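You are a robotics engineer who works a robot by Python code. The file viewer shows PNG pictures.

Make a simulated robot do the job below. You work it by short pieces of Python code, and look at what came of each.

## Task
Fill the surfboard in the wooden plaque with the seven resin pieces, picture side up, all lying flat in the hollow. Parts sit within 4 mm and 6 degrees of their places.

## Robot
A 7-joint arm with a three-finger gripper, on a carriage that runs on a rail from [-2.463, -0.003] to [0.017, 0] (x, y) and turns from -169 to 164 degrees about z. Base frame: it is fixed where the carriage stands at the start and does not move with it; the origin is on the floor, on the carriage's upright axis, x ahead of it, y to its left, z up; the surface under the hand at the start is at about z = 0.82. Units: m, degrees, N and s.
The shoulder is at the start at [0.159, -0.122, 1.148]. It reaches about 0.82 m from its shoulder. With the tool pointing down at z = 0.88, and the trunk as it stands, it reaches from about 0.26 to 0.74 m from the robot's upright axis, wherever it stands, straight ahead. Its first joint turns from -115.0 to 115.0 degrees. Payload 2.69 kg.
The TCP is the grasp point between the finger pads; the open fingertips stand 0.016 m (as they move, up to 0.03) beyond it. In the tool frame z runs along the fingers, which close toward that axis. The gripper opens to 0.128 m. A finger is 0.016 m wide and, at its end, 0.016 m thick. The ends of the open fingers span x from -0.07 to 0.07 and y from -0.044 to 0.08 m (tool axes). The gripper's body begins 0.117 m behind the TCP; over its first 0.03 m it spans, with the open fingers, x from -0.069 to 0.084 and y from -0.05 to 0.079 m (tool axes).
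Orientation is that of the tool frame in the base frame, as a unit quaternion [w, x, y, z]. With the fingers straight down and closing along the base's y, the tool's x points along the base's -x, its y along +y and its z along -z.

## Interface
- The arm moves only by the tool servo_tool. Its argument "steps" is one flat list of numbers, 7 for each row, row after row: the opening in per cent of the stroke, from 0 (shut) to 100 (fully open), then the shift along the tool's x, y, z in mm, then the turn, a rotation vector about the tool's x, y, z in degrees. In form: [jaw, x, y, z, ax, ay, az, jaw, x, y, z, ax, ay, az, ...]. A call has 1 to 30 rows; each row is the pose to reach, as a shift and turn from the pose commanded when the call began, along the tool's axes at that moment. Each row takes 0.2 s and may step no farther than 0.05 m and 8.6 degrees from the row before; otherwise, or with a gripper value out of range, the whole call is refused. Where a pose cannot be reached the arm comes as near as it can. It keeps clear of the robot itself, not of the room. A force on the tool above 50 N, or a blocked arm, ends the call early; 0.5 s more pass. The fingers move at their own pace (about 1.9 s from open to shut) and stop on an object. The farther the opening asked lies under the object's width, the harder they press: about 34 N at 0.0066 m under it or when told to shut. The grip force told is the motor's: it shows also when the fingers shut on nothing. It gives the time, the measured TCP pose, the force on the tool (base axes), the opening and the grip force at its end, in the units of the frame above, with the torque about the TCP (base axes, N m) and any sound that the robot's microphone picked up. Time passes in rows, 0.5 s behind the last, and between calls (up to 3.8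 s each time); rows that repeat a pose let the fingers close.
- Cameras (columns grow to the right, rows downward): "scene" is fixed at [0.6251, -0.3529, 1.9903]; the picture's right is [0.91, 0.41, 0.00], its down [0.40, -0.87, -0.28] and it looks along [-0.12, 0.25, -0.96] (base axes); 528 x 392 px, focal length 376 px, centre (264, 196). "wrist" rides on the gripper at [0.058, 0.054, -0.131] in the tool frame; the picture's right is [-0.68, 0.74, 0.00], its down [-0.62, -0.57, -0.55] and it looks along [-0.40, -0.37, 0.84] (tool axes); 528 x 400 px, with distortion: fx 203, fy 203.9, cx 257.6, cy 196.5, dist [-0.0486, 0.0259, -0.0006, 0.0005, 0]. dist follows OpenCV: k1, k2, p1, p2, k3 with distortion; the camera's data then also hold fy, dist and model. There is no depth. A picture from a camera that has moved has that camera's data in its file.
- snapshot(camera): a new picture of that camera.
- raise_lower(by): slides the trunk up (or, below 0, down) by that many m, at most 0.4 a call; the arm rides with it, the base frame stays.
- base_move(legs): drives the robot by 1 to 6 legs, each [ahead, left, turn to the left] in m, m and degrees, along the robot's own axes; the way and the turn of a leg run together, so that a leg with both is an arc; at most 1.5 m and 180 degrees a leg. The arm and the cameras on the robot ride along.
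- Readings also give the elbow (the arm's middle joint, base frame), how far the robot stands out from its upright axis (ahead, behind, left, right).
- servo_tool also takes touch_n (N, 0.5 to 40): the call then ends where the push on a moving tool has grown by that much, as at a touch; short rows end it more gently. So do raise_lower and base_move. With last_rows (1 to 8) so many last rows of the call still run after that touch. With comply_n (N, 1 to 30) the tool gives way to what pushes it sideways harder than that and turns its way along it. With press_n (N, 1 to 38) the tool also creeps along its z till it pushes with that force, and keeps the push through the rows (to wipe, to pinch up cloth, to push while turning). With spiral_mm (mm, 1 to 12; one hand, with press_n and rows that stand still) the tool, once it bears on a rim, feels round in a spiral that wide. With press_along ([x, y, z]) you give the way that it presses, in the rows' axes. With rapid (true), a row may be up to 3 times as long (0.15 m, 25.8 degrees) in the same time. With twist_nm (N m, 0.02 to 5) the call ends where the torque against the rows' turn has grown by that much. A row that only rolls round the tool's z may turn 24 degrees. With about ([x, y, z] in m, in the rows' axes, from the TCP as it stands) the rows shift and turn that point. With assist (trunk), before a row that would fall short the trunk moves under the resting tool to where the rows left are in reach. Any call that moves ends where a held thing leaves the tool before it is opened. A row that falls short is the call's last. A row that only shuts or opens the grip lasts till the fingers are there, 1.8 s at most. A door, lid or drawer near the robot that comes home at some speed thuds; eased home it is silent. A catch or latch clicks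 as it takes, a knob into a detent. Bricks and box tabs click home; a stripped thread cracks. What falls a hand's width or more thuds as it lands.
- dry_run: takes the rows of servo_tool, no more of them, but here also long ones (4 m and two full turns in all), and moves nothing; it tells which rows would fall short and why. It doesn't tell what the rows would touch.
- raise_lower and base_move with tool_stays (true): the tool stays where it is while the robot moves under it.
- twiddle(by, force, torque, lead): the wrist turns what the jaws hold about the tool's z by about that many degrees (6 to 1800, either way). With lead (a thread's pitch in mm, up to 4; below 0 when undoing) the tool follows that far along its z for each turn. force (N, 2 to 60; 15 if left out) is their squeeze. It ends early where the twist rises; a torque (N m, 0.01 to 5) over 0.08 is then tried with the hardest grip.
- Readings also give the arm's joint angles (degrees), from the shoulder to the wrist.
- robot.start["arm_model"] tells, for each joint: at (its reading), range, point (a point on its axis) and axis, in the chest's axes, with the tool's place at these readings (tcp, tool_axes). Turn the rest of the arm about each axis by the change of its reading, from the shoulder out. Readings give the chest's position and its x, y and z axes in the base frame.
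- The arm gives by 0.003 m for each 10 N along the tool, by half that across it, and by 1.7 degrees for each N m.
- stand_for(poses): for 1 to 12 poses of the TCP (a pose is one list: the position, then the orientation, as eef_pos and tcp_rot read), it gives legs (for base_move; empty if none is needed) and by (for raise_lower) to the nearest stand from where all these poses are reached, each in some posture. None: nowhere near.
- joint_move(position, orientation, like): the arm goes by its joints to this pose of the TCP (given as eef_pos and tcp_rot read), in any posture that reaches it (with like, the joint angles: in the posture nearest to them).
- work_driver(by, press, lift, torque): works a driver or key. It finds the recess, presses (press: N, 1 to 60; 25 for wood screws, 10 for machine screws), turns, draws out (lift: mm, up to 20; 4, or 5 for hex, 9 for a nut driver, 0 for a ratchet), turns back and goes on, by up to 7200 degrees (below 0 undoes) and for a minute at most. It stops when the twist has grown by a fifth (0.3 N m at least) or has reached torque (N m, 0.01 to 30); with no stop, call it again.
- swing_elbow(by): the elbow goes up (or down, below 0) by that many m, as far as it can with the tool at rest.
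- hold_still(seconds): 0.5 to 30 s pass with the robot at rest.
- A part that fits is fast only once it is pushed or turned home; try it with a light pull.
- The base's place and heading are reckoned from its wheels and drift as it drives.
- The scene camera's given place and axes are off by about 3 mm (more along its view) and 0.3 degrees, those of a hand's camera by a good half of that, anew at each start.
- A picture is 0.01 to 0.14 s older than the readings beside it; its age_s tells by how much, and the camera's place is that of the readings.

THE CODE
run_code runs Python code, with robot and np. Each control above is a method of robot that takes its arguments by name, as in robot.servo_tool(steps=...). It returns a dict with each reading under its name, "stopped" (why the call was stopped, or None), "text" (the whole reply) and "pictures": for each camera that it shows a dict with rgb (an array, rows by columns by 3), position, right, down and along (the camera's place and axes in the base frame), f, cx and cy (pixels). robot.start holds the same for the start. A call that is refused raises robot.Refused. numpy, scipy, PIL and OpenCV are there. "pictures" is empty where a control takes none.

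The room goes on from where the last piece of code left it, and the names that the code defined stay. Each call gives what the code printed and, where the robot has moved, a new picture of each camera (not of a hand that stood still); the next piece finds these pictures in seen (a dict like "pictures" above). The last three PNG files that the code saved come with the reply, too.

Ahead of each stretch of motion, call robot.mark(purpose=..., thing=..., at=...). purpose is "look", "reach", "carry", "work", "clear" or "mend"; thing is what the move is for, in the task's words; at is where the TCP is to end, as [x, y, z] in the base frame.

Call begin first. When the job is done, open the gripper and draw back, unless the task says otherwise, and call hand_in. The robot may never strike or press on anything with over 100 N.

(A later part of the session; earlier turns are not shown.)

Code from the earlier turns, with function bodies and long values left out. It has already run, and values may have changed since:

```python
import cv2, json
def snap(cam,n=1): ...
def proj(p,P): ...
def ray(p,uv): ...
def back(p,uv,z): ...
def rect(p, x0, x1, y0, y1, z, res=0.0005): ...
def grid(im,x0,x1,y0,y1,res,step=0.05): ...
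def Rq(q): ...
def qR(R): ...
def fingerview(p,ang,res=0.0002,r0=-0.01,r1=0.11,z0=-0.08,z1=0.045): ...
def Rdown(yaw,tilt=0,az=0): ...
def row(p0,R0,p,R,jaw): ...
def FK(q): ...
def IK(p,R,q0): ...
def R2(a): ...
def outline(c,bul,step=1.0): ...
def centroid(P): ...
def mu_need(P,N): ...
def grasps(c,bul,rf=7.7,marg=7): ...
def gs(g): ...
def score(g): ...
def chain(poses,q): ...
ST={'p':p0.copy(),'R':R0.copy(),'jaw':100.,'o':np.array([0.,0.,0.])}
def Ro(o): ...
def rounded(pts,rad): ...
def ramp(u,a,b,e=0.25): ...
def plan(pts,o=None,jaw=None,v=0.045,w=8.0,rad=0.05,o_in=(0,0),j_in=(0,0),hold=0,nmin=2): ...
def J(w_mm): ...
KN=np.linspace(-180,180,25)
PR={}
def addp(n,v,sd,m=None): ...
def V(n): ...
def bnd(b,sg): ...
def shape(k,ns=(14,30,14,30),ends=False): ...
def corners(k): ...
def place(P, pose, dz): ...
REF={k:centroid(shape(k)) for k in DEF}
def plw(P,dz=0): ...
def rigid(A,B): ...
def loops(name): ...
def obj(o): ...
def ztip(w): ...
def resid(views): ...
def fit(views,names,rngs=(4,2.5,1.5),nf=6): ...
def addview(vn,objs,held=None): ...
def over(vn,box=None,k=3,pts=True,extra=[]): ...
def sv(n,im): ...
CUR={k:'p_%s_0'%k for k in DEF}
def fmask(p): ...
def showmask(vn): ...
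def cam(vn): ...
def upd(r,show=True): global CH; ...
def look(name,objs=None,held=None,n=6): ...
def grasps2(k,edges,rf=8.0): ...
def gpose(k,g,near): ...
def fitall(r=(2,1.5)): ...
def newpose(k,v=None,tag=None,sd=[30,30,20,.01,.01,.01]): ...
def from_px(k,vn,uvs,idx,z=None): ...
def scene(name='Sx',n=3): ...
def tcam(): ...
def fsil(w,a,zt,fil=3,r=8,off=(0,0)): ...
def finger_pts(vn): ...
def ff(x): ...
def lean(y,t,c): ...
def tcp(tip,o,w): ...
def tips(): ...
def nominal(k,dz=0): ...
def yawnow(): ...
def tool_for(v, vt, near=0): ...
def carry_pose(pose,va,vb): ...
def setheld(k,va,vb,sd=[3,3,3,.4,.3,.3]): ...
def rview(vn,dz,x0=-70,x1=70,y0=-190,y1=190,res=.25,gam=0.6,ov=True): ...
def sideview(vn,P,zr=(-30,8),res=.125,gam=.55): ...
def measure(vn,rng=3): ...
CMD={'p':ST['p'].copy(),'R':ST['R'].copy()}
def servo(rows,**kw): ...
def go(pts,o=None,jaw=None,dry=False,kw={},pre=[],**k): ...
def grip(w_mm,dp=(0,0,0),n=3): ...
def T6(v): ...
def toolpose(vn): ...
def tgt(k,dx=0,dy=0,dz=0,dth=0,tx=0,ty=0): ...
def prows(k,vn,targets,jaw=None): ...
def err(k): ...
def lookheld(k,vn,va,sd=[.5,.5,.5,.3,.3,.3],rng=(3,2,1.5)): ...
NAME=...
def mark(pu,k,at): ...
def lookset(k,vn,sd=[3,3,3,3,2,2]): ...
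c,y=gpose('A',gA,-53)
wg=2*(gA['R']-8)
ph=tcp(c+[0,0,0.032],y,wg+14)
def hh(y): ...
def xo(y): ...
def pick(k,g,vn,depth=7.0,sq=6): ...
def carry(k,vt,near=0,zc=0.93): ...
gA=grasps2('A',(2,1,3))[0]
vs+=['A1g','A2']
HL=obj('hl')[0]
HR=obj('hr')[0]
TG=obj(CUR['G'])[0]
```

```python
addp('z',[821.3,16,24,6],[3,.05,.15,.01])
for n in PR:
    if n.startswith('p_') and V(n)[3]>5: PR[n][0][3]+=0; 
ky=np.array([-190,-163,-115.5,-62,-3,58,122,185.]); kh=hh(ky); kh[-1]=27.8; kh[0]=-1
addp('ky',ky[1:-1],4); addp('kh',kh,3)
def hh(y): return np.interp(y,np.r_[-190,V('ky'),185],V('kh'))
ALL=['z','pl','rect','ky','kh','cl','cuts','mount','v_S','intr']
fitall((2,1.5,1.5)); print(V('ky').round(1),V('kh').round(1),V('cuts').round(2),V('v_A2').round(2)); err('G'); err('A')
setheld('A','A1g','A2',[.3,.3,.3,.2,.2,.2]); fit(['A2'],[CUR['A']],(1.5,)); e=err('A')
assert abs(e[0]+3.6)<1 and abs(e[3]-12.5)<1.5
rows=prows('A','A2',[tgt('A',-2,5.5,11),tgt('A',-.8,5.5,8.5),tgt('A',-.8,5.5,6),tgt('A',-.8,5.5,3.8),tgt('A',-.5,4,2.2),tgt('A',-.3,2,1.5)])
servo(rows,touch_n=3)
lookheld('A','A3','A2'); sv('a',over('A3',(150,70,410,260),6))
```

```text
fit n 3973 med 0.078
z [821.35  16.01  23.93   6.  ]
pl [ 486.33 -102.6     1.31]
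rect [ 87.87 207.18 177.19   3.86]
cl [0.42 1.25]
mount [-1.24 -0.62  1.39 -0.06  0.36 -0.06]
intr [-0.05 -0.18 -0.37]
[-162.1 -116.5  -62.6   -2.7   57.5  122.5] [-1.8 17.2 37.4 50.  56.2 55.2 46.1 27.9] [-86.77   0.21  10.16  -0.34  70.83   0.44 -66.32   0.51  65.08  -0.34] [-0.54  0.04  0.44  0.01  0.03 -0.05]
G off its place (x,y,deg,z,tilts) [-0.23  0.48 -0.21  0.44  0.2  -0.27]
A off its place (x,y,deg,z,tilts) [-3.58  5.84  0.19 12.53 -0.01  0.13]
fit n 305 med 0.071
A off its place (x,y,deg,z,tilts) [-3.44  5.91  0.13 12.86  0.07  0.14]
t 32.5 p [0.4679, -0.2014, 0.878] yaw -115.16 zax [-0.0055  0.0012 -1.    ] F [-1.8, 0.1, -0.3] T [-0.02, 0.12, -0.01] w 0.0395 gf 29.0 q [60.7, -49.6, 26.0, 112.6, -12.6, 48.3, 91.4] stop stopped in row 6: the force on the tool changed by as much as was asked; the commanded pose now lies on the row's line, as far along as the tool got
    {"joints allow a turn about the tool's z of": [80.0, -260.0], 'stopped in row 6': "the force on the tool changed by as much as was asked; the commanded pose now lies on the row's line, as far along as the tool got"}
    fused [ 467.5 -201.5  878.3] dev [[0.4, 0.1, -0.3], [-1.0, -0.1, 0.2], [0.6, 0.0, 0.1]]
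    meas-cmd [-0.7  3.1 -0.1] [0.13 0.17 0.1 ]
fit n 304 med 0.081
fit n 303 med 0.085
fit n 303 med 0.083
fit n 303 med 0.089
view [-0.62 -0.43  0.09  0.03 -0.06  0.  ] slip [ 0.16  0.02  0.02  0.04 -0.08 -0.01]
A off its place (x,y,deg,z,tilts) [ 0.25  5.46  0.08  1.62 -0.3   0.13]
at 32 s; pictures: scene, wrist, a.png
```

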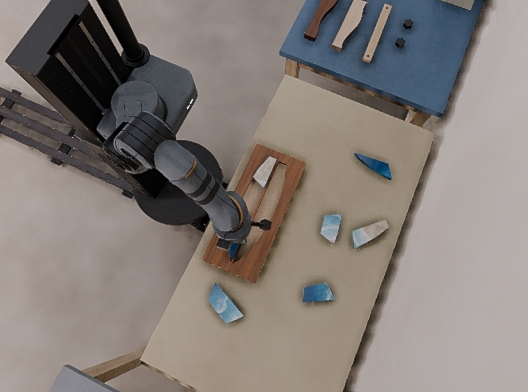

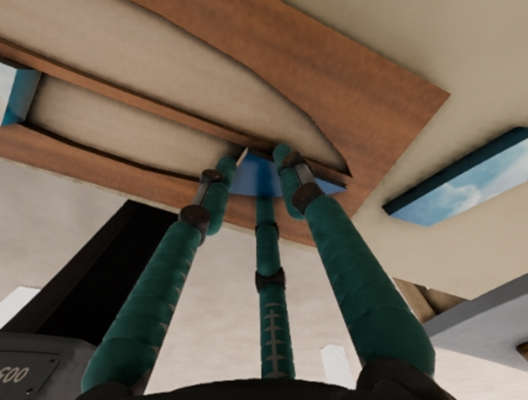

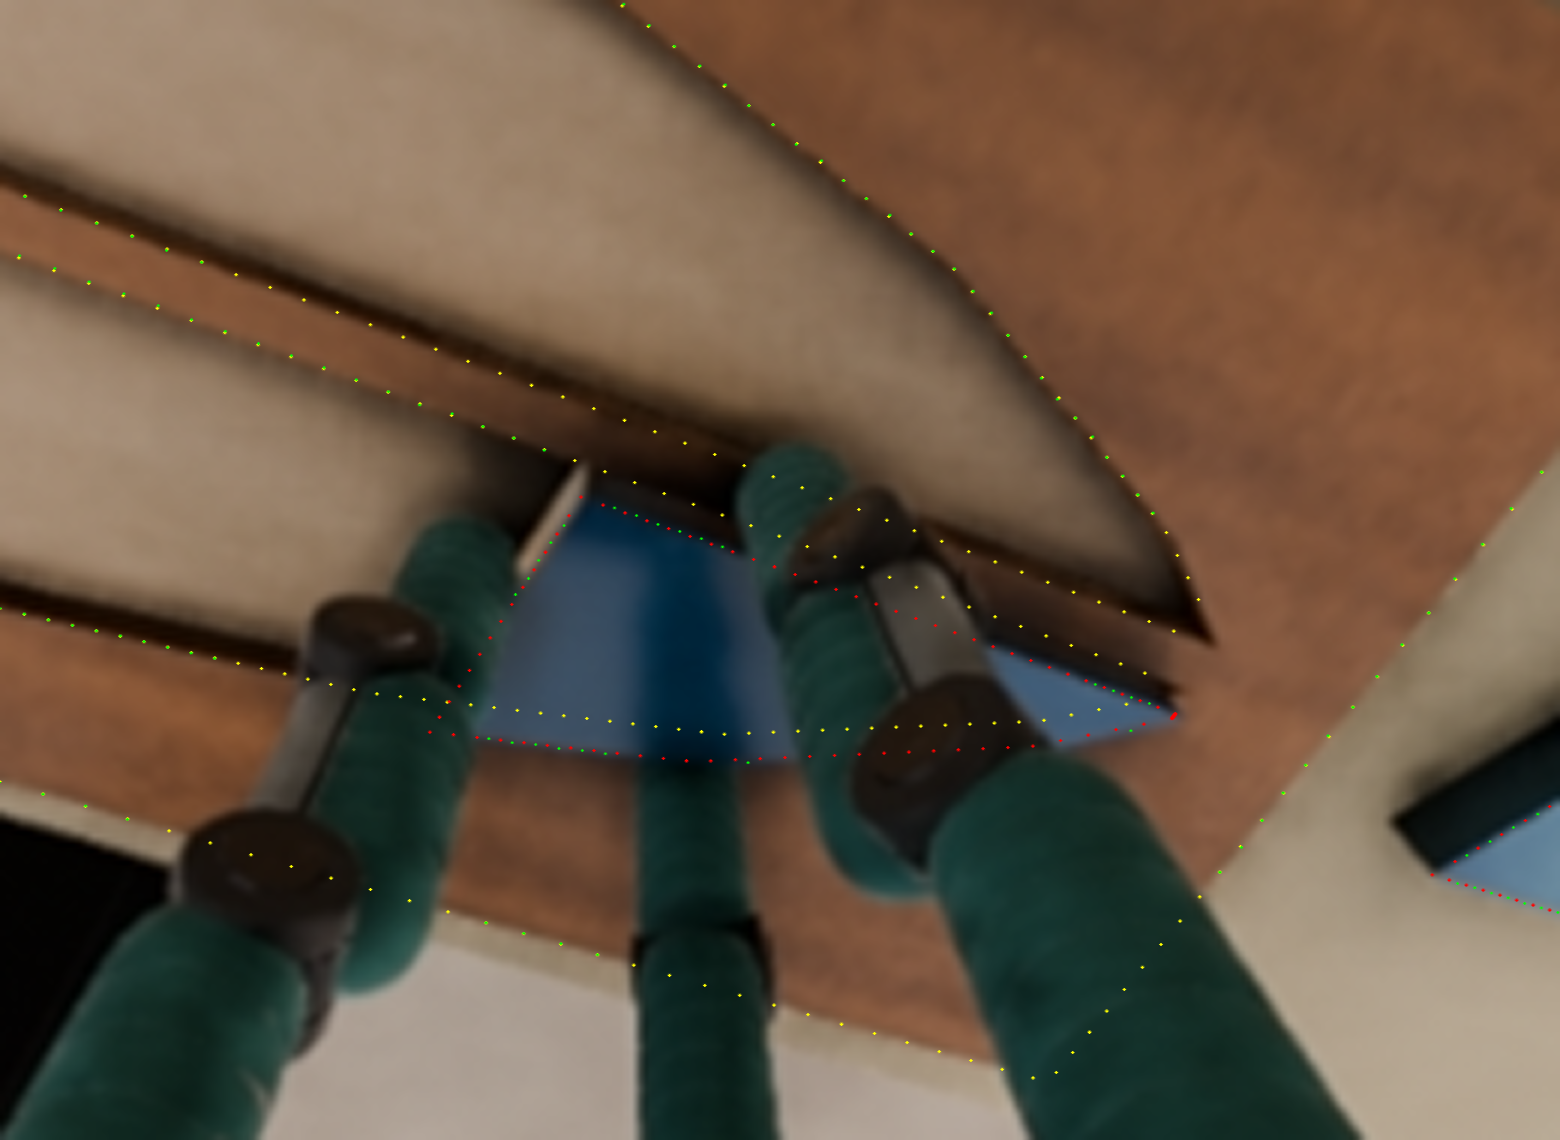

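```python
rows=prows('A','A3',[tgt('A',-.4,4.5,1.5),tgt('A',-.4,3,1.4),tgt('A',-.3,1.5,1.2),tgt('A',-.3,0.3,1.0),tgt('A',-.3,-0.5,0.8)])
servo(rows,touch_n=4)
lookheld('A','A4','A3'); sv('a',over('A4',(150,70,410,260),5))
```

```text
t 33.8 p [0.4675, -0.2064, 0.8778] yaw -115.16 zax [-0.0049  0.004  -1.    ] F [-3.4, 1.6, 0.2] T [0.04, 0.13, -0.01] w 0.0395 gf 28.5 q [61.0, -49.1, 26.4, 112.1, -12.5, 48.5, 90.5] stop None
    {"joints allow a turn about the tool's z of": [80.0, -260.0]}
    fused [ 466.9 -205.7  877.3] dev [[0.6, -0.7, 0.5], [-0.6, 0.7, -0.6], [-0.0, 0.0, 0.1]]
    meas-cmd [-0.   1.7 -0.2] [0.37 0.42 0.1 ]
fit n 295 med 0.091
fit n 297 med 0.082
fit n 296 med 0.083
fit n 296 med 0.086
view [ 0.05 -0.44 -0.64  0.03  0.    0.03] slip [ 0.03 -0.02 -0.01  0.06 -0.07 -0.01]
A off its place (x,y,deg,z,tilts) [ 0.26  0.72  0.03  1.23 -0.35  0.21]
at 34 s; pictures: scene, wrist, a.png
```

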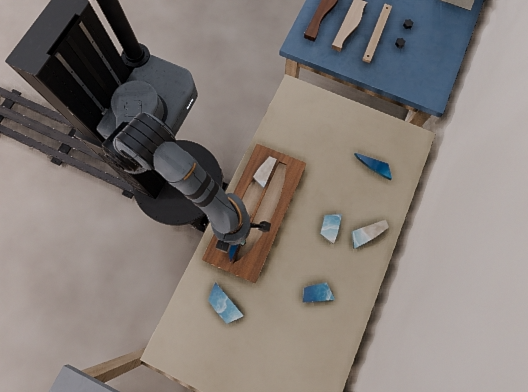

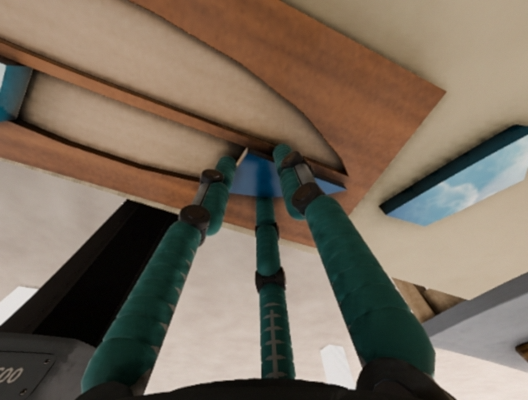

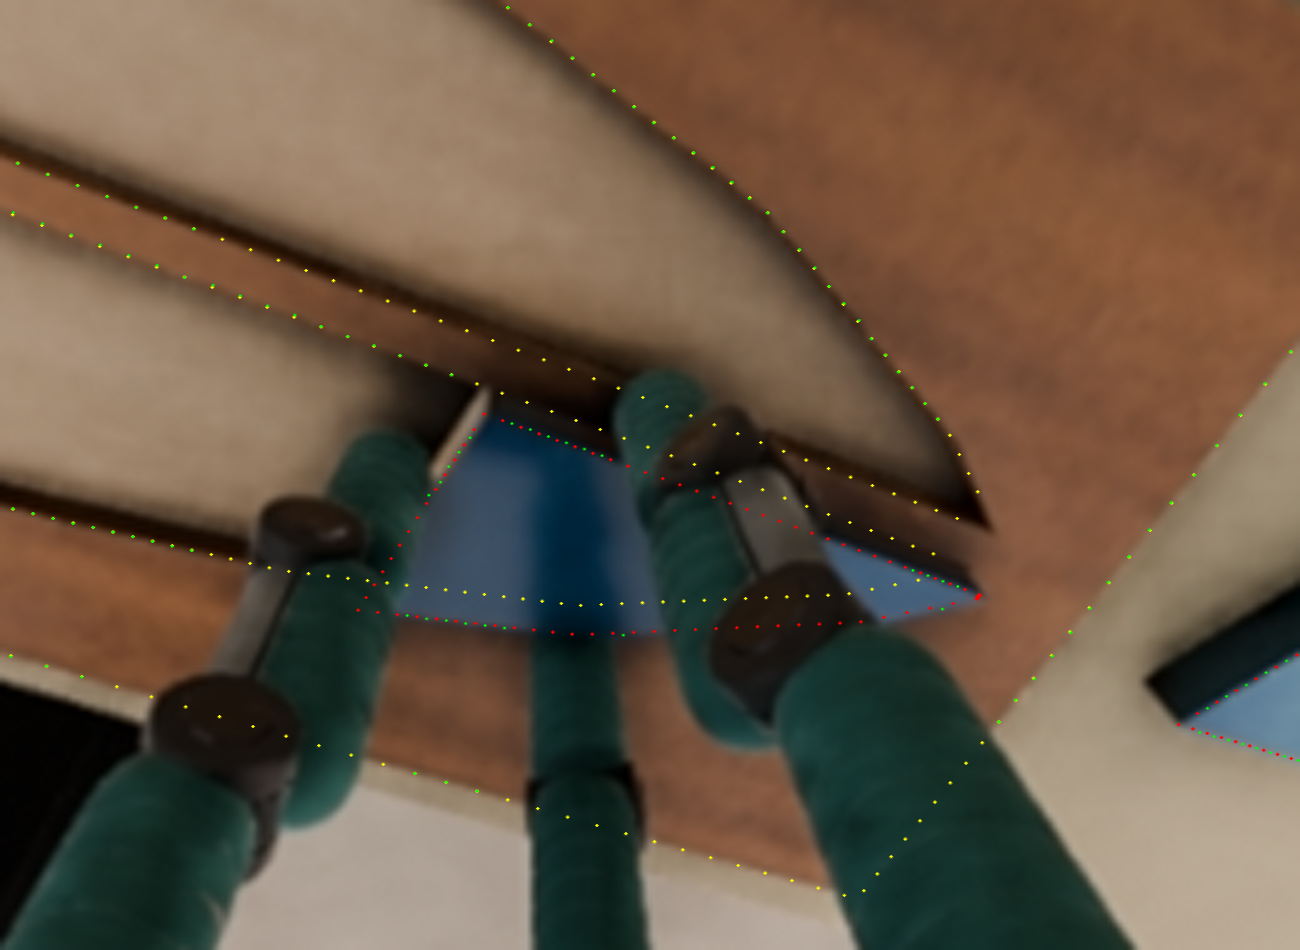

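```python
rows=prows('A','A4',[tgt('A',-.4,0.2,.9),tgt('A',-.7,-.4,.5),tgt('A',-.7,-.7,0.1)])
servo(rows,touch_n=4)
lookheld('A','A5','A4')
gC=grasps2('C',(0,1,3))[0]; print(gs(gC)); c,y=gpose('C',gC,-107); print(c,y)
pc=plw(gC['c'])[0]/1000
for y0,dy in((y,169.5+1.3),(y+120,-189.2)):
    st=row(CMD['p'],CMD['R'],(c[0],c[1],0.9),Rdown((y0-115)/2),60)+row(CMD['p'],CMD['R'],(c[0],c[1],0.89),Rdown(y0),60)+row(CMD['p'],CMD['R'],(c[0],c[1],0.859),Rdown(y0),60)+row(CMD['p'],CMD['R'],(0.6,-0.05,0.92),Rdown(y0+dy/2),60)+row(CMD['p'],CMD['R'],(pc[0],pc[1],0.877),Rdown(y0+dy),60)
    print(y0,robot.dry_run(steps=st)['text'])
```

```text
t 34.7 p [0.4679, -0.2067, 0.8777] yaw -115.07 zax [ 0.0143 -0.0075 -0.9999] F [-1.2, 3.8, 1.9] T [0.13, 0.04, 0.0] w 0.0395 gf 28.4 q [61.3, -49.7, 25.8, 113.4, -12.6, 46.6, 91.8] stop None
    {"joints allow a turn about the tool's z of": [80.0, -260.0]}
    fused [ 466.8 -205.7  876.7] dev [[1.1, -1.0, 1.0], [-0.6, 1.2, -1.2], [-0.5, -0.2, 0.2]]
    meas-cmd [1.  1.9 0.4] [-0.15 -0.23  0.18]
fit n 288 med 0.081
fit n 289 med 0.08
fit n 289 med 0.079
fit n 289 med 0.08
view [ 0.12 -0.3  -0.18  0.   -0.01  0.04] slip [-0.17  0.13 -0.03  0.08 -0.06 -0.02]
A off its place (x,y,deg,z,tilts) [ 0.15  0.19  0.07  0.55  0.44 -0.43]
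e(0, 3, 1) c=[-28.   33.6] R=38.5 a=-85.3 m=15 dev=35 off=8 mu=0.18
[ 0.71652842 -0.045672    0.82134668] -105.40546432867745
-105.40546432867745 would fall short: row 5 (row 5: joint 4, 7 at its end (1 is at the shoulder); short by 0.029 m and 53.0 degrees; another posture of the arm reaches the last pose; with assist the robot looks for a place from which the rows are in reach)
14.594535671322546 every row is in reach
at 35 s; pictures: scene, wrist
```

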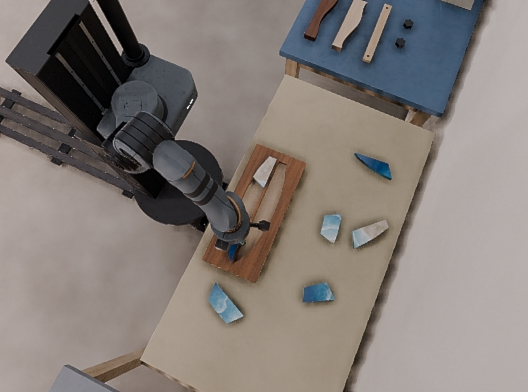

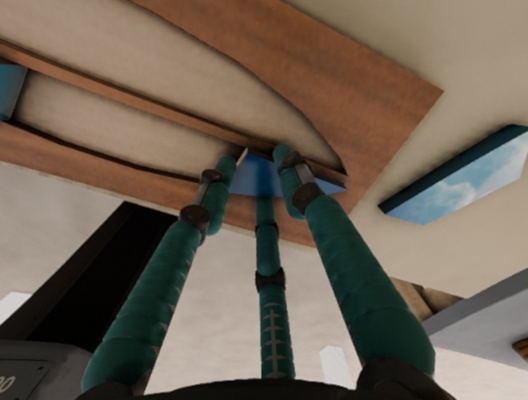

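```python
mark('clear','A',ST['p']+[0,0,0.04])
grip(48,n=2)
lookset('A','A6',[3,3,3,3,.1,.1]); PR[CUR['A']][1][4:]=0; PR[CUR['G']][1][4:]=0
for k in 'AG': PR[CUR[k]][2][4:]=1
def approach(k,g,near,extra=14):
    c,y=gpose(k,g,near); wg=2*(g['R']-8); ph=tcp(c+[0,0,0.031],y,wg+extra)
    mark('reach',k,tcp(c+[0,0,0.009],y,wg))
    go([np.r_[ST['p'][:2],0.92],np.r_[ph[:2],0.92],ph],o=y,jaw=J(wg+extra),o_in=(0.025,0.01),j_in=(0.035,0.02))
approach('C',gC,-105)
look('C1'); vs+=['C1','A6']
fit(['C1'],['v_C1',CUR['C']],(5,3))
fitall((2,1.5)); print(V(CUR['C']).round(2),V('v_C1').round(2),V('cuts').round(2)); err('G'); err('A')
sv('a',over('C1'))
```

```text
t 35.5 p [0.4674, -0.208, 0.8763] yaw -115.07 zax [ 0.0143 -0.0075 -0.9999] F [-0.9, 0.0, -0.2] T [0.01, -0.02, 0.01] w 0.0486 gf 0.1 q [61.3, -49.6, 25.9, 113.3, -12.5, 46.5, 91.6] stop None
    {'mean force': [-0.12, 0.78, 0.82], "joints allow a turn about the tool's z of": [80.0, -260.0]}
    fused [ 467.  -207.6  876.2] dev [[0.4, -0.4, 0.1], [-0.6, -0.1, -0.4], [0.3, 0.6, 0.4]]
    meas-cmd [ 0.6 -1.1 -0.2] [-0.1  -0.23  0.16]
fit n 295 med 0.075
view [ 0.11 -0.49 -0.2   0.01 -0.03  0.04]
A off its place (x,y,deg,z,tilts) [ 1.13  0.43 -0.29  2.36  0.44 -0.43]
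t 38.3 p [0.7176, -0.047, 0.8819] yaw -105.53 zax [-0.0044 -0.0008 -1.    ] F [-0.5, -0.7, 0.4] T [0.04, 0.01, -0.03] w 0.076 gf 0.1 q [15.5, -15.0, 62.6, 37.5, -29.2, 95.9, 76.1] stop None
    {"joints allow a turn about the tool's z of": [90.0, -250.0]}
    fused [716.7 -46.7 881.7] dev [[0.9, -0.3, 0.2], [-0.8, 0.2, -0.3], [-0.0, 0.1, 0.1]]
    meas-cmd [ 0.2 -1.   1.4] [-0.18  0.19 -0.11]
fit n 430 med 0.103
fit n 4697 med 0.079
z [821.66  16.01  23.91   6.  ]
pl [ 486.33 -102.55    1.3 ]
rect [ 87.87 207.29 177.35   3.81]
cl [0.48 1.02]
mount [-1.26 -0.7   1.1  -0.02  0.37 -0.03]
intr [-0.02 -0.21 -0.64]
[ 722.01  -55.94 -169.9     0.      0.      0.  ] [ 0.04 -0.1   0.01 -0.03  0.06 -0.02] [-86.82   0.21  10.02  -0.36  71.18   0.44 -66.08   0.52  64.94  -0.33]
G off its place (x,y,deg,z,tilts) [-0.24  0.49 -0.16  0.47 -0.51 -0.14]
A off its place (x,y,deg,z,tilts) [ 0.3   0.2  -0.45  0.67 -0.83 -0.64]
at 38 s; pictures: scene, wrist, a.png
```

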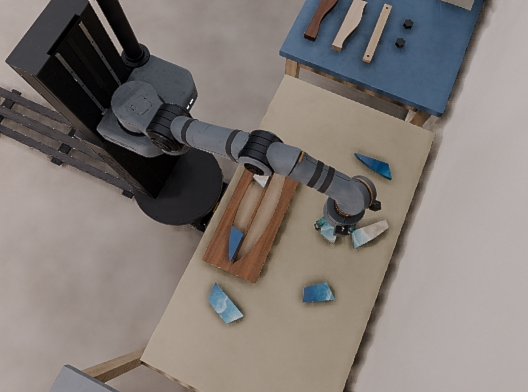

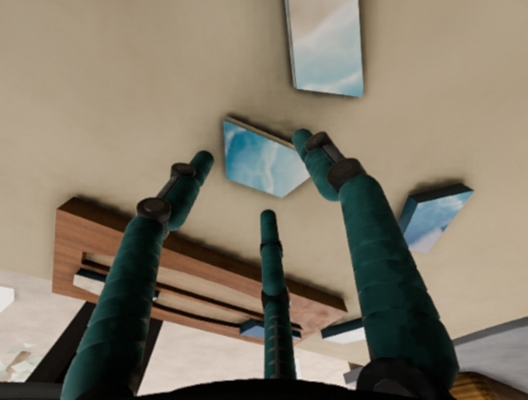

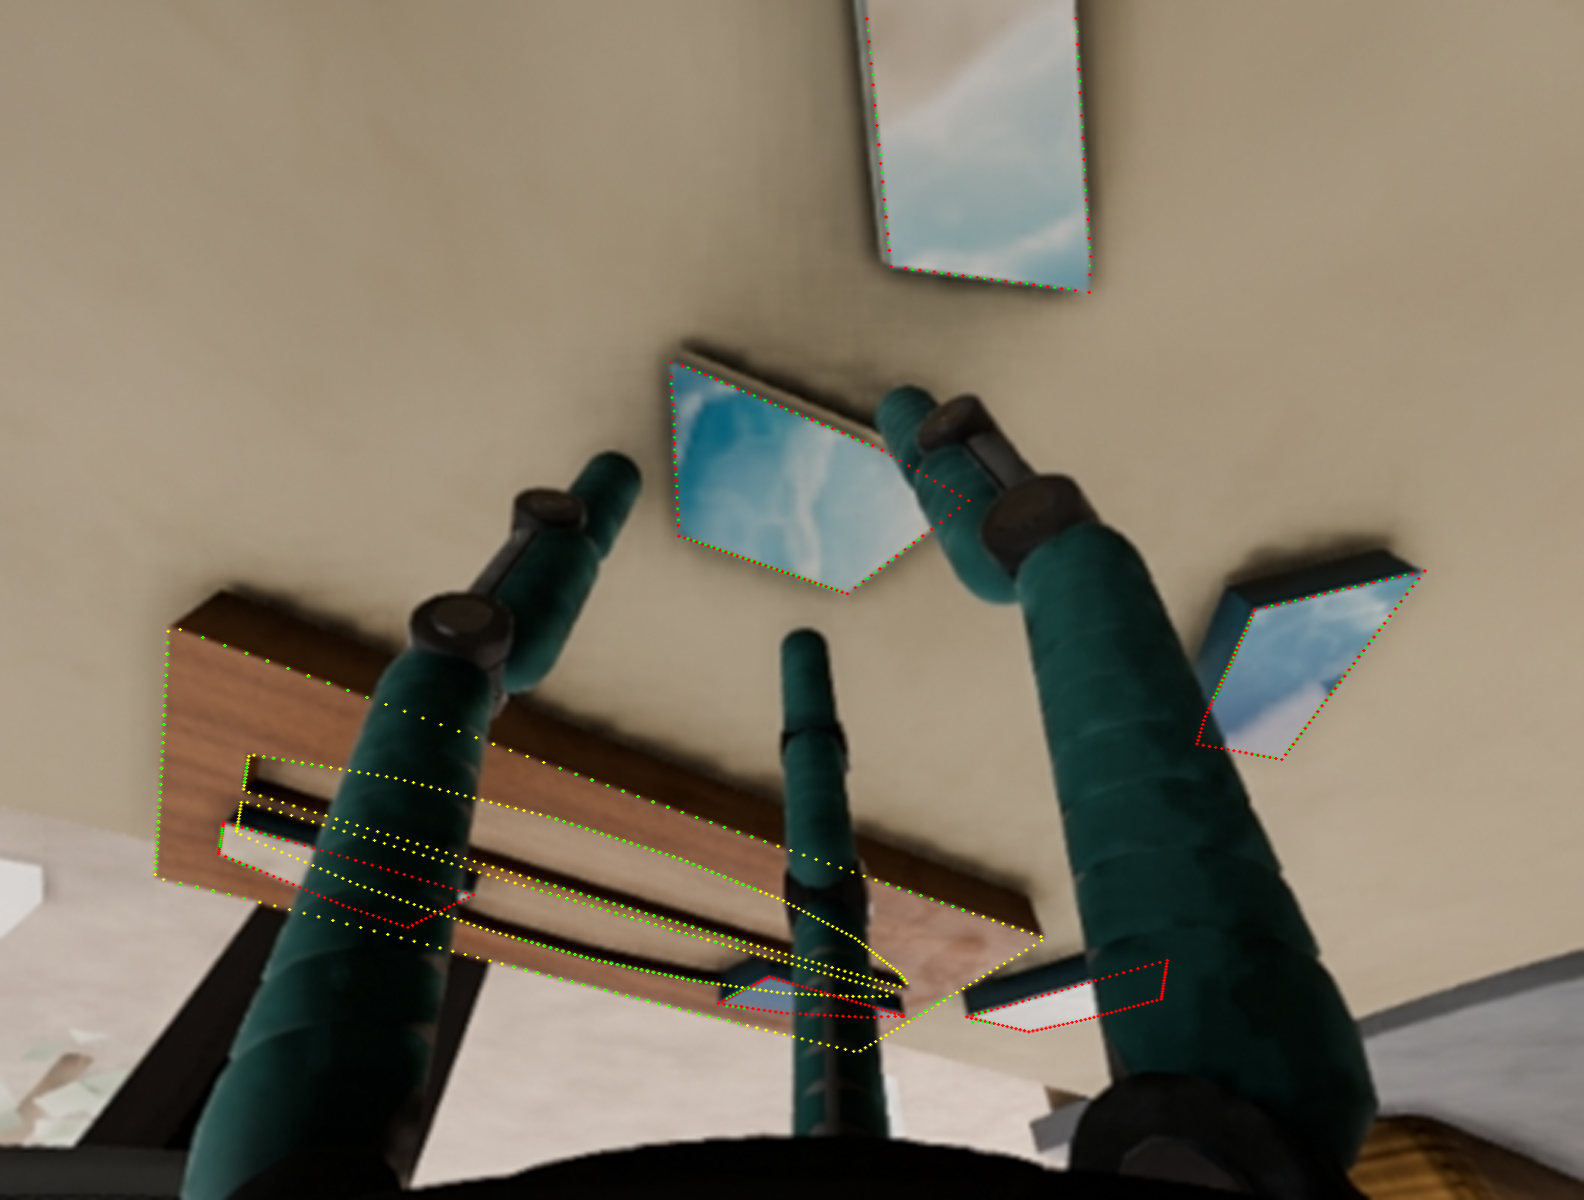

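```python
PR['z'][0][3]=PR['z'][1][3]=5.7
def flat(k):
    n=CUR[k]; PR[n][0][3:]=PR[n][1][3:]=[18.25,0,0]; PR[n][2][3:]=[.15,.02,.02]
flat('A'); flat('G')
gC=grasps2('C',(0,1,3))[0]; print(gs(gC))
pick('C',gC,'C1')
carry('C',tgt('C',-2,-7,14),near=170)
lookheld('C','C2','C1g'); sv('a',over('C2'))
vs+=['C1g','C2']; PR[CUR['C']][2][:3]=3
fitall((2,1.5)); print(V('ky').round(1),V('kh').round(1),V('cuts').round(2)); err('G'); err('A'); err('C')
```

```text
e(0, 3, 1) c=[-27.3  33.6] R=38.6 a=-83.6 m=14 dev=36 off=8 mu=0.18
descend [58.7 -0.5 -0.7 21.7 -0.1  0.3 -2. ]
t 39.8 p [0.7163, -0.0479, 0.8571] yaw -103.81 zax [-0.0006  0.0072 -1.    ] F [-0.3, -0.8, 0.3] T [0.0, 0.0, -0.05] w 0.076 gf 0.1 q [18.2, -18.2, 63.4, 41.7, -25.9, 89.3, 77.4] stop None
    {"joints allow a turn about the tool's z of": [90.0, -250.0]}
    fused [715.5 -46.8 857.4] dev [[0.8, -1.1, -0.3], [-0.2, 0.5, 0.2], [-0.6, 0.6, 0.1]]
    meas-cmd [-0.3 -0.2 -2. ] [ 0.21  0.19 -0.35]
t 41.0 p [0.7164, -0.048, 0.8572] yaw -103.16 zax [-0.0006  0.0072 -1.    ] F [0.6, -0.4, -0.2] T [0.0, -0.03, 0.03] w 0.0604 gf 19.9 q [18.1, -18.2, 63.4, 41.6, -25.9, 89.4, 76.8] stop None
    {'mean force': [-0.22, -0.12, 0.02], "joints allow a turn about the tool's z of": [90.0, -250.0]}
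    fused [715.6 -46.2 857.4] dev [[0.8, -1.8, -0.2], [-0.4, 0.7, -0.2], [-0.4, 1.2, 0.4]]
    meas-cmd [-0.1  0.6 -0.8] [0.15 0.12 0.35]
expected width 61.2
fit n 405 med 0.086
[ 722.12  -55.61 -169.89   -0.      0.      0.  ] [ 0.27  0.36 -0.37  0.    0.03  0.06]
t 46.4 p [0.4574, -0.0791, 0.8907] yaw 68.14 zax [ 0.0005  0.0028 -1.    ] F [-0.7, 0.2, -0.7] T [0.0, 0.01, 0.04] w 0.0604 gf 19.7 q [60.0, -69.8, 22.1, 115.7, -12.4, 49.0, -71.5] stop None
    {"joints allow a turn about the tool's z of": [240.0, -100.0]}
    fused [457.2 -78.9 890.3] dev [[0.2, -0.2, 0.4], [0.9, 0.6, -0.8], [-1.1, -0.4, 0.4]]
    meas-cmd [ 0.4 -1.5  0.6] [ 0.26 -0.06  0.16]
fit n 433 med 0.109
fit n 430 med 0.092
fit n 423 med 0.086
fit n 421 med 0.09
view [-0.72  0.57  0.48  0.03  0.05  0.07] slip [ 0.04 -0.16 -0.06 -0.08 -0.1   0.05]
C off its place (x,y,deg,z,tilts) [-0.69 -8.87  0.11 14.04 -0.06  0.71]
fit n 5440 med 0.079
z [821.5   16.01  23.9    5.7 ]
pl [ 486.22 -102.5     1.31]
rect [ 87.87 207.29 177.42   3.84]
cl [0.46 0.98]
mount [-1.32 -0.66  1.19 -0.02  0.41 -0.03]
intr [ 0.02 -0.07 -0.56]
[-163.  -116.9  -62.4   -3.    57.4  122.5] [-2.  16.8 37.3 50.1 56.1 55.  46.2 28. ] [-86.78   0.21  10.27  -0.36  71.26   0.44 -65.99   0.52  64.95  -0.32]
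G off its place (x,y,deg,z,tilts) [-0.27  0.4  -0.26  0.05 -0.   -0.  ]
A off its place (x,y,deg,z,tilts) [ 0.49  0.16  0.36  0.09 -0.   -0.  ]
C off its place (x,y,deg,z,tilts) [-0.7  -9.07 -0.01 14.08 -0.04  0.7 ]
at 46 s; pictures: scene, wrist, a.png
```

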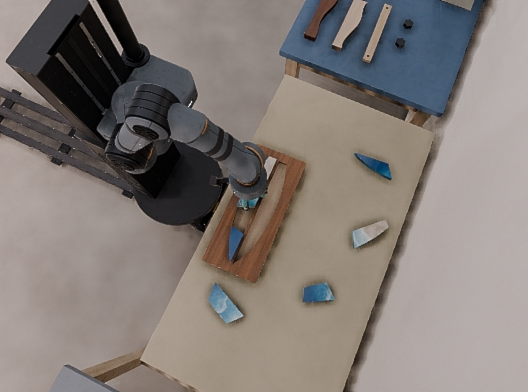

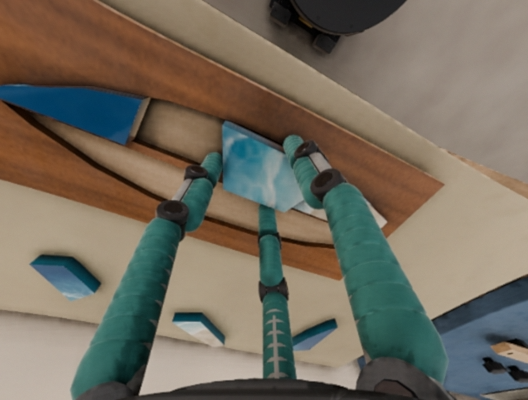

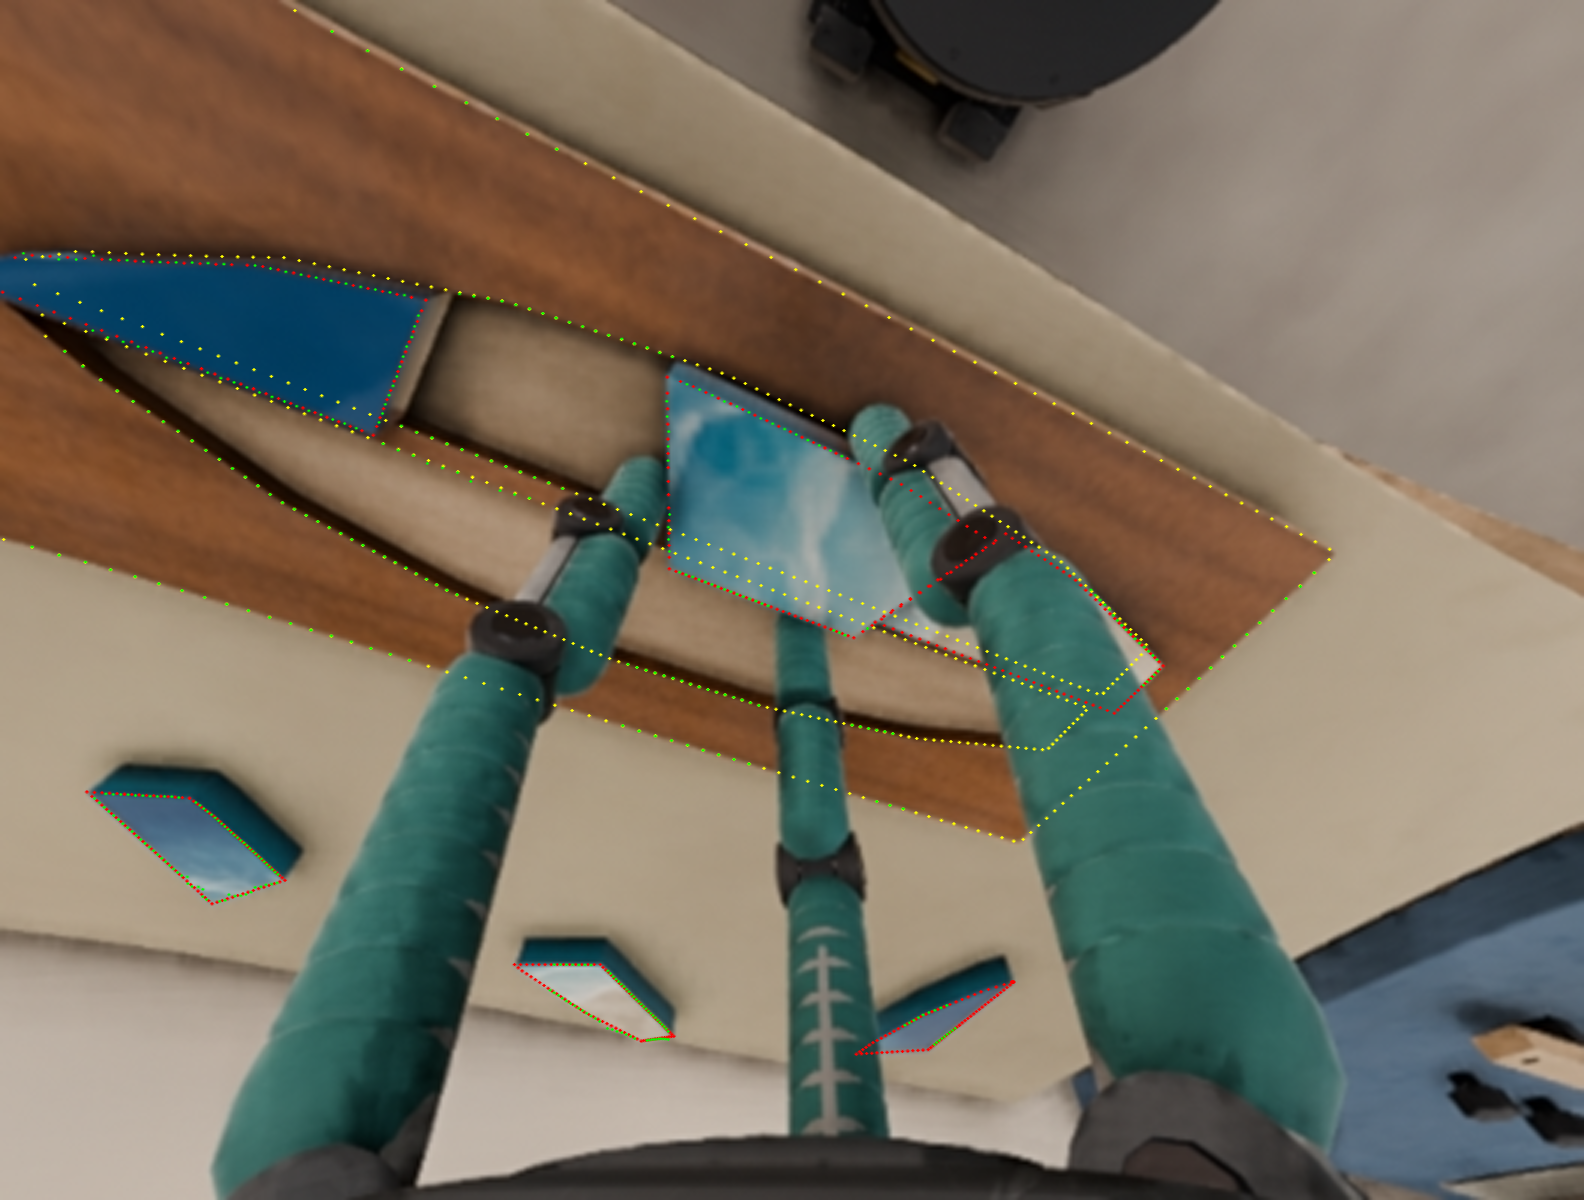

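```python
rows=prows('C','C2',[tgt('C',-1.5,-6.5,12,0,-1.5),tgt('C',-2.2,-4,9.5,0,-3.5),tgt('C',-2.2,-3,7,0,-5),tgt('C',-1.8,-3,5.4,0,-5),tgt('C',-0.8,-3,5.3,0,-5),tgt('C',0.2,-3,5.3,0,-5),tgt('C',1.0,-3,5.3,0,-5)])
servo(rows,touch_n=3)
lookheld('C','C3','C2'); sv('a',over('C3',(110,60,410,260),5))
```

```text
t 47.9 p [0.4596, -0.072, 0.8832] yaw 68.06 zax [-0.0786 -0.0122 -0.9968] F [-0.3, -0.1, -0.6] T [0.02, 0.03, 0.02] w 0.0604 gf 20.1 q [56.3, -66.7, 25.9, 111.6, -14.3, 54.9, -72.5] stop stopped in row 5: the force on the tool changed by as much as was asked; the commanded pose now lies on the row's line, as far along as the tool got
    {"joints allow a turn about the tool's z of": [240.0, -100.0], 'stopped in row 5': "the force on the tool changed by as much as was asked; the commanded pose now lies on the row's line, as far along as the tool got"}
    fused [459.3 -72.1 882.7] dev [[0.3, 0.1, 0.5], [0.5, -0.1, -0.4], [-0.7, -0.0, -0.1]]
    meas-cmd [-0.6 -0.3  1.9] [-0.   -0.41  0.09]
fit n 456 med 0.094
fit n 451 med 0.083
fit n 446 med 0.079
fit n 450 med 0.086
view [0.04 0.29 0.79 0.01 0.02 0.02] slip [ 1.08  0.12  0.2  -0.04 -0.14  0.01]
C off its place (x,y,deg,z,tilts) [-0.34 -2.2   0.19  6.37 -4.76 -0.2 ]
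at 48 s; pictures: scene, wrist, a.png
```

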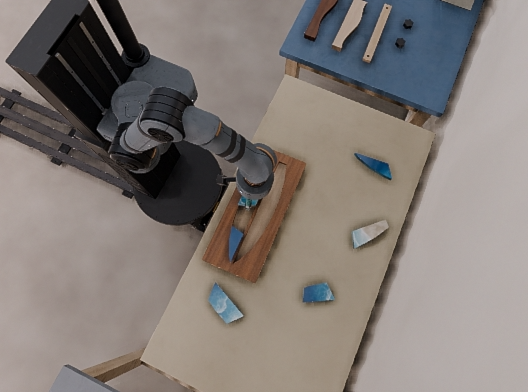

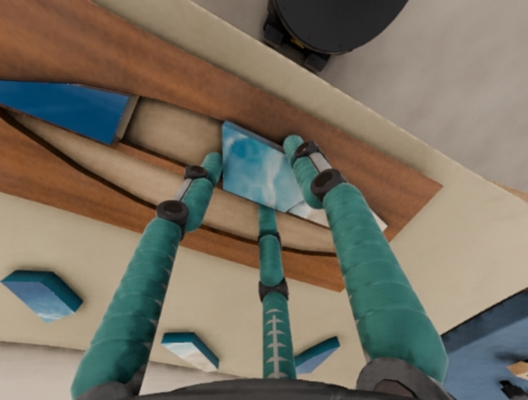

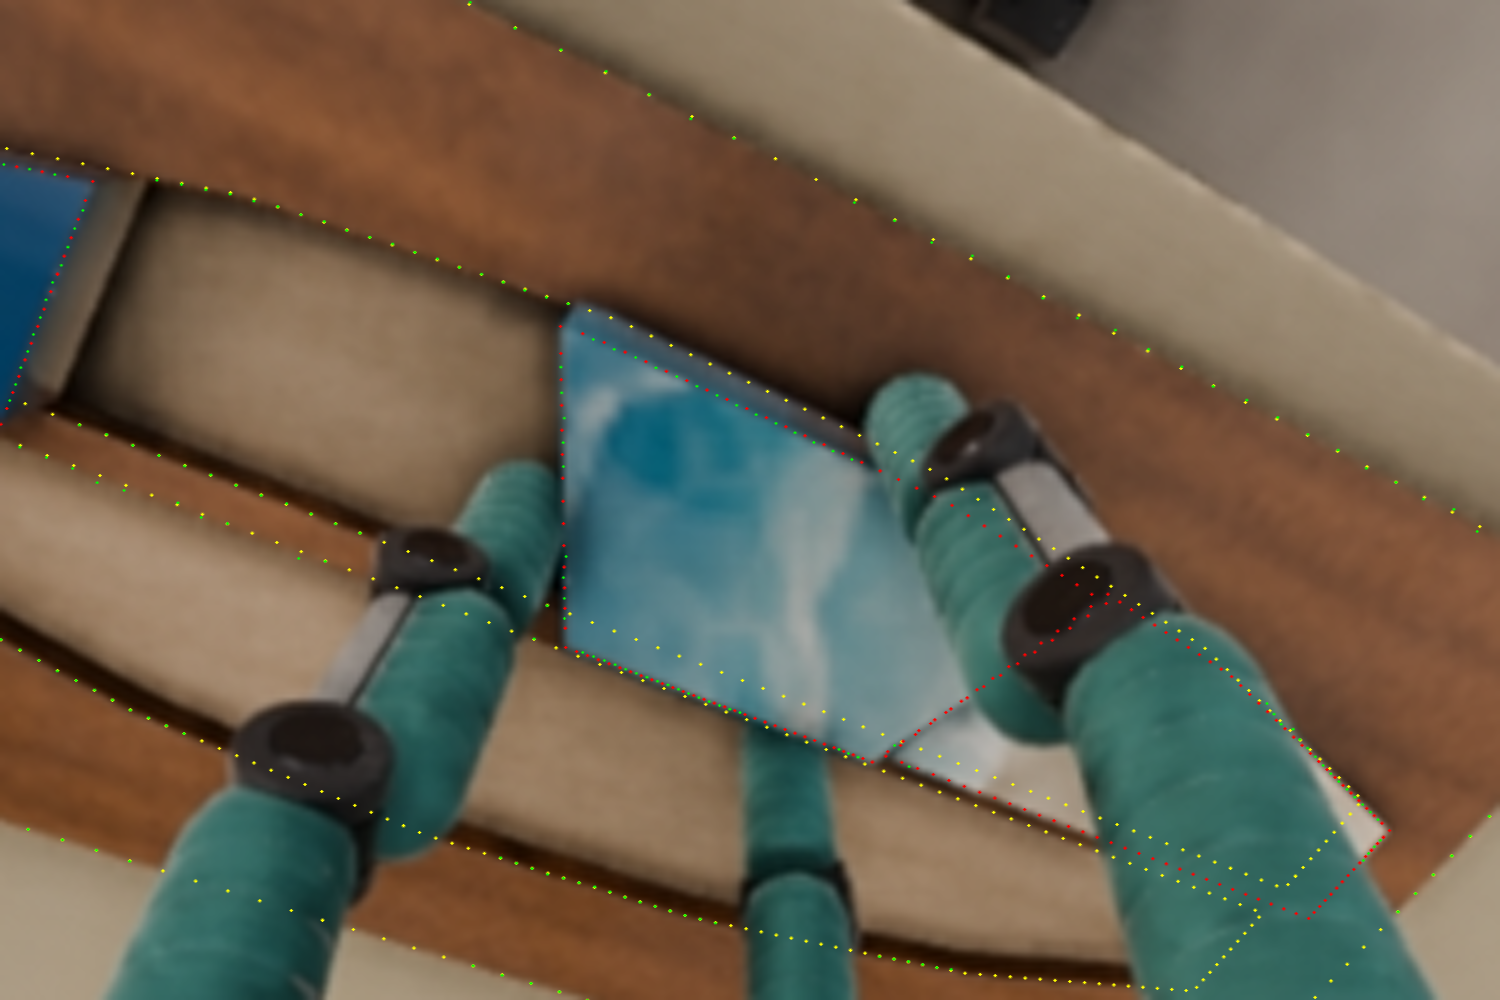

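```python
print(ST['r']['text'])
def place(P,pose,dz):
    k=pose.split('_')[1]; v=V(pose); Q=np.c_[(P-REF[k])@R2(v[2]).T,np.full(len(P),dz)]
    return Q@cv2.Rodrigues(np.radians([v[5],-v[4],0]))[0].T+[v[0],v[1],V('z')[0]+v[3]]
def topl(P):
    P=np.atleast_2d(P); v=V('pl'); return np.c_[(P[:,:2]-v[:2])@R2(v[2]),P[:,2]-V('z')[0]-V('z')[2]]
def report(k):
    B=topl(place(corners(k),CUR[k],0)); gap=[abs(B[0,0])-V('rect')[3],hh(B[1,1])-abs(B[1,0]),hh(B[2,1])-abs(B[2,0]),abs(B[3,0])-V('rect')[3]]
    print('corners (x,y,z over rim,gap)',np.c_[B,gap].round(1).tolist()); print('tips',topl(tips()).round(1).tolist())
for r_ in(2,1.5):
    setheld('C','C2','C3',[.5,.5,.5,.3,.3,.3]); fit(['C3'],['v_C3',CUR['C']],(r_,))
print((V(CUR['C'])-PR[CUR['C']][1]).round(2)); err('C'); report('C')
```

```text
time: 47.9
eef_pos: [0.4596, -0.072, 0.8832]
tcp_rot: [-0.036, -0.56, 0.828, 0.017]
force: [-0.3, -0.1, -0.6]
wrist_torque: [0.02, 0.03, 0.02]
gripper_width: 0.0604
grip_force: 20.1
joint angles: [56.3, -66.7, 25.9, 111.6, -14.3, 54.9, -72.5]
elbow: [0.3013, -0.1004, 1.3101]
joints allow a turn about the tool's z of: [240.0, -100.0]
trunk travel left (down, up): [-0.684, 0.306]
robot x, y, heading: [0.003, -0.0012, -0.3]
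stands out: [0.539, 2.673, 0.228, 0.219]
chest position: [-0.0011, 0.0001, 1.0669]
chest axes: [[1.0, 0.0, -0.0001], [0.0, 1.0, 0.0], [0.0001, 0.0, 1.0]]
stopped in row 5: the force on the tool changed by as much as was asked; the commanded pose now lies on the row's line, as far along as the tool got
fit n 451 med 0.08
fit n 449 med 0.082
[-0.07  0.05 -0.03 -0.13 -0.13  0.01]
C off its place (x,y,deg,z,tilts) [-1.49 -2.22 -0.03  6.28 -4.76 -0.21]
corners (x,y,z over rim,gap) [[-5.9, 8.4, -1.6, 2.1], [-56.6, -9.9, 2.6, -1.2], [-51.4, 88.8, 2.0, -0.6], [-5.9, 68.6, -1.7, 2.0]]
tips [[-63.5, 45.8, 10.8], [2.0, 53.6, 5.5], [-23.9, -7.2, 8.1]]
at 48 s; pictures: none, as the robot has not moved
```

```python
def drows(k,vn,ds,jaw=None):
    # steps relative to the piece's measured pose: dx,dy,dz,dth,dtx,dty in the plaque's axes
    T=[]
    for d in ds:
        d=np.r_[d,np.zeros(6-len(d))]; v=V(CUR[k]).copy(); v[:2]+=R2(V('pl')[2])@d[:2]; v[3]+=d[2]; v[2]+=d[3]; v[4:]+=d[4:]; T.append(v)
    return prows(k,vn,T,jaw)
servo(drows('C','C3',[(.6,0,-.7),(1.3,.2,-1),(1.9,.4,-1),(2.3,.5,-1),(2.7,.5,-1)]),touch_n=3.5)
lookheld('C','C4','C3'); report('C')
```

```text
t 48.9 p [0.4597, -0.0718, 0.8828] yaw 67.97 zax [-0.082  -0.0071 -0.9966] F [-0.4, -0.1, 3.0] T [0.19, 0.12, 0.02] w 0.0604 gf 19.6 q [56.3, -66.5, 26.0, 111.5, -13.9, 55.0, -72.9] stop stopped in row 3: the force on the tool changed by as much as was asked; the commanded pose now lies on the row's line, as far along as the tool got
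    {"joints allow a turn about the tool's z of": [240.0, -100.0], 'stopped in row 3': "the force on the tool changed by as much as was asked; the commanded pose now lies on the row's line, as far along as the tool got"}
    fused [459.2 -71.6 882.5] dev [[0.5, -0.2, 0.3], [0.4, 0.5, -0.2], [-0.9, -0.2, -0.1]]
    meas-cmd [-2.   0.1  0.8] [ 0.28 -0.21 -0.01]
fit n 451 med 0.087
fit n 447 med 0.087
fit n 445 med 0.085
fit n 444 med 0.083
view [-0.4   0.32  0.9   0.01  0.05 -0.01] slip [ 0.03  0.01 -0.01 -0.06 -0.07 -0.  ]
C off its place (x,y,deg,z,tilts) [-1.39 -1.78 -0.08  5.92 -4.91  0.08]
corners (x,y,z over rim,gap) [[-5.8, 8.9, -2.2, 2.0], [-56.6, -9.5, 2.1, -1.1], [-51.3, 89.2, 1.9, -0.5], [-5.8, 69.0, -2.0, 1.9]]
tips [[-63.6, 46.5, 10.7], [1.8, 54.3, 5.3], [-24.1, -6.5, 7.7]]
at 49 s; pictures: scene, wrist
```

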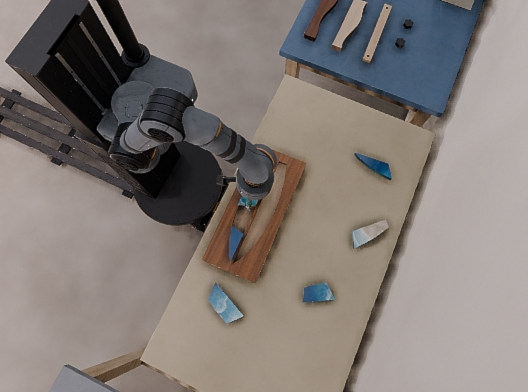

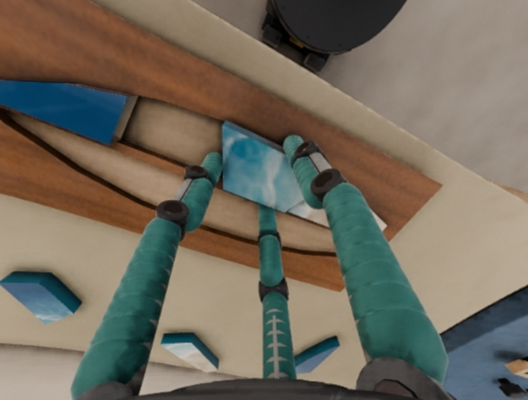

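```python
TF=obj('p_F_0')[0]; TO=obj('out')[0]; HR=obj('hr')[0]; HL=obj('hl')[0]; TE=obj('p_E_0')[0]; TB=obj('p_B_0')[0]; TD=obj('p_D_0')[0]; TA=obj(CUR['A'])[0]; TG=obj(CUR['G'])[0]; TC=obj(CUR['C'])[0]
L=[sideview('A2',TF[62:]),sideview('A1',TD[58:]),sideview('C1',TE[44:58]),sideview('C2',TA[44:58]),sideview('A2',TG[:14]),sideview('C4',TC[14:28]),sideview('C1',TO[40:65]),sideview('A1',TO[105:120]),sideview('A1',TG[44:58]),sideview('C2',HR[5:38]),sideview('C2',HL[150:170]),sideview('C1',HR[140:170])]
sv('a',np.vstack([np.hstack(L[i:i+3]) for i in range(0,12,3)]))
sv('b',over('C4',(200,100,340,230),10,False,[place(corners('C'),CUR['C'],0)]))
```

```text
at 49 s; pictures: a.png, b.png
```

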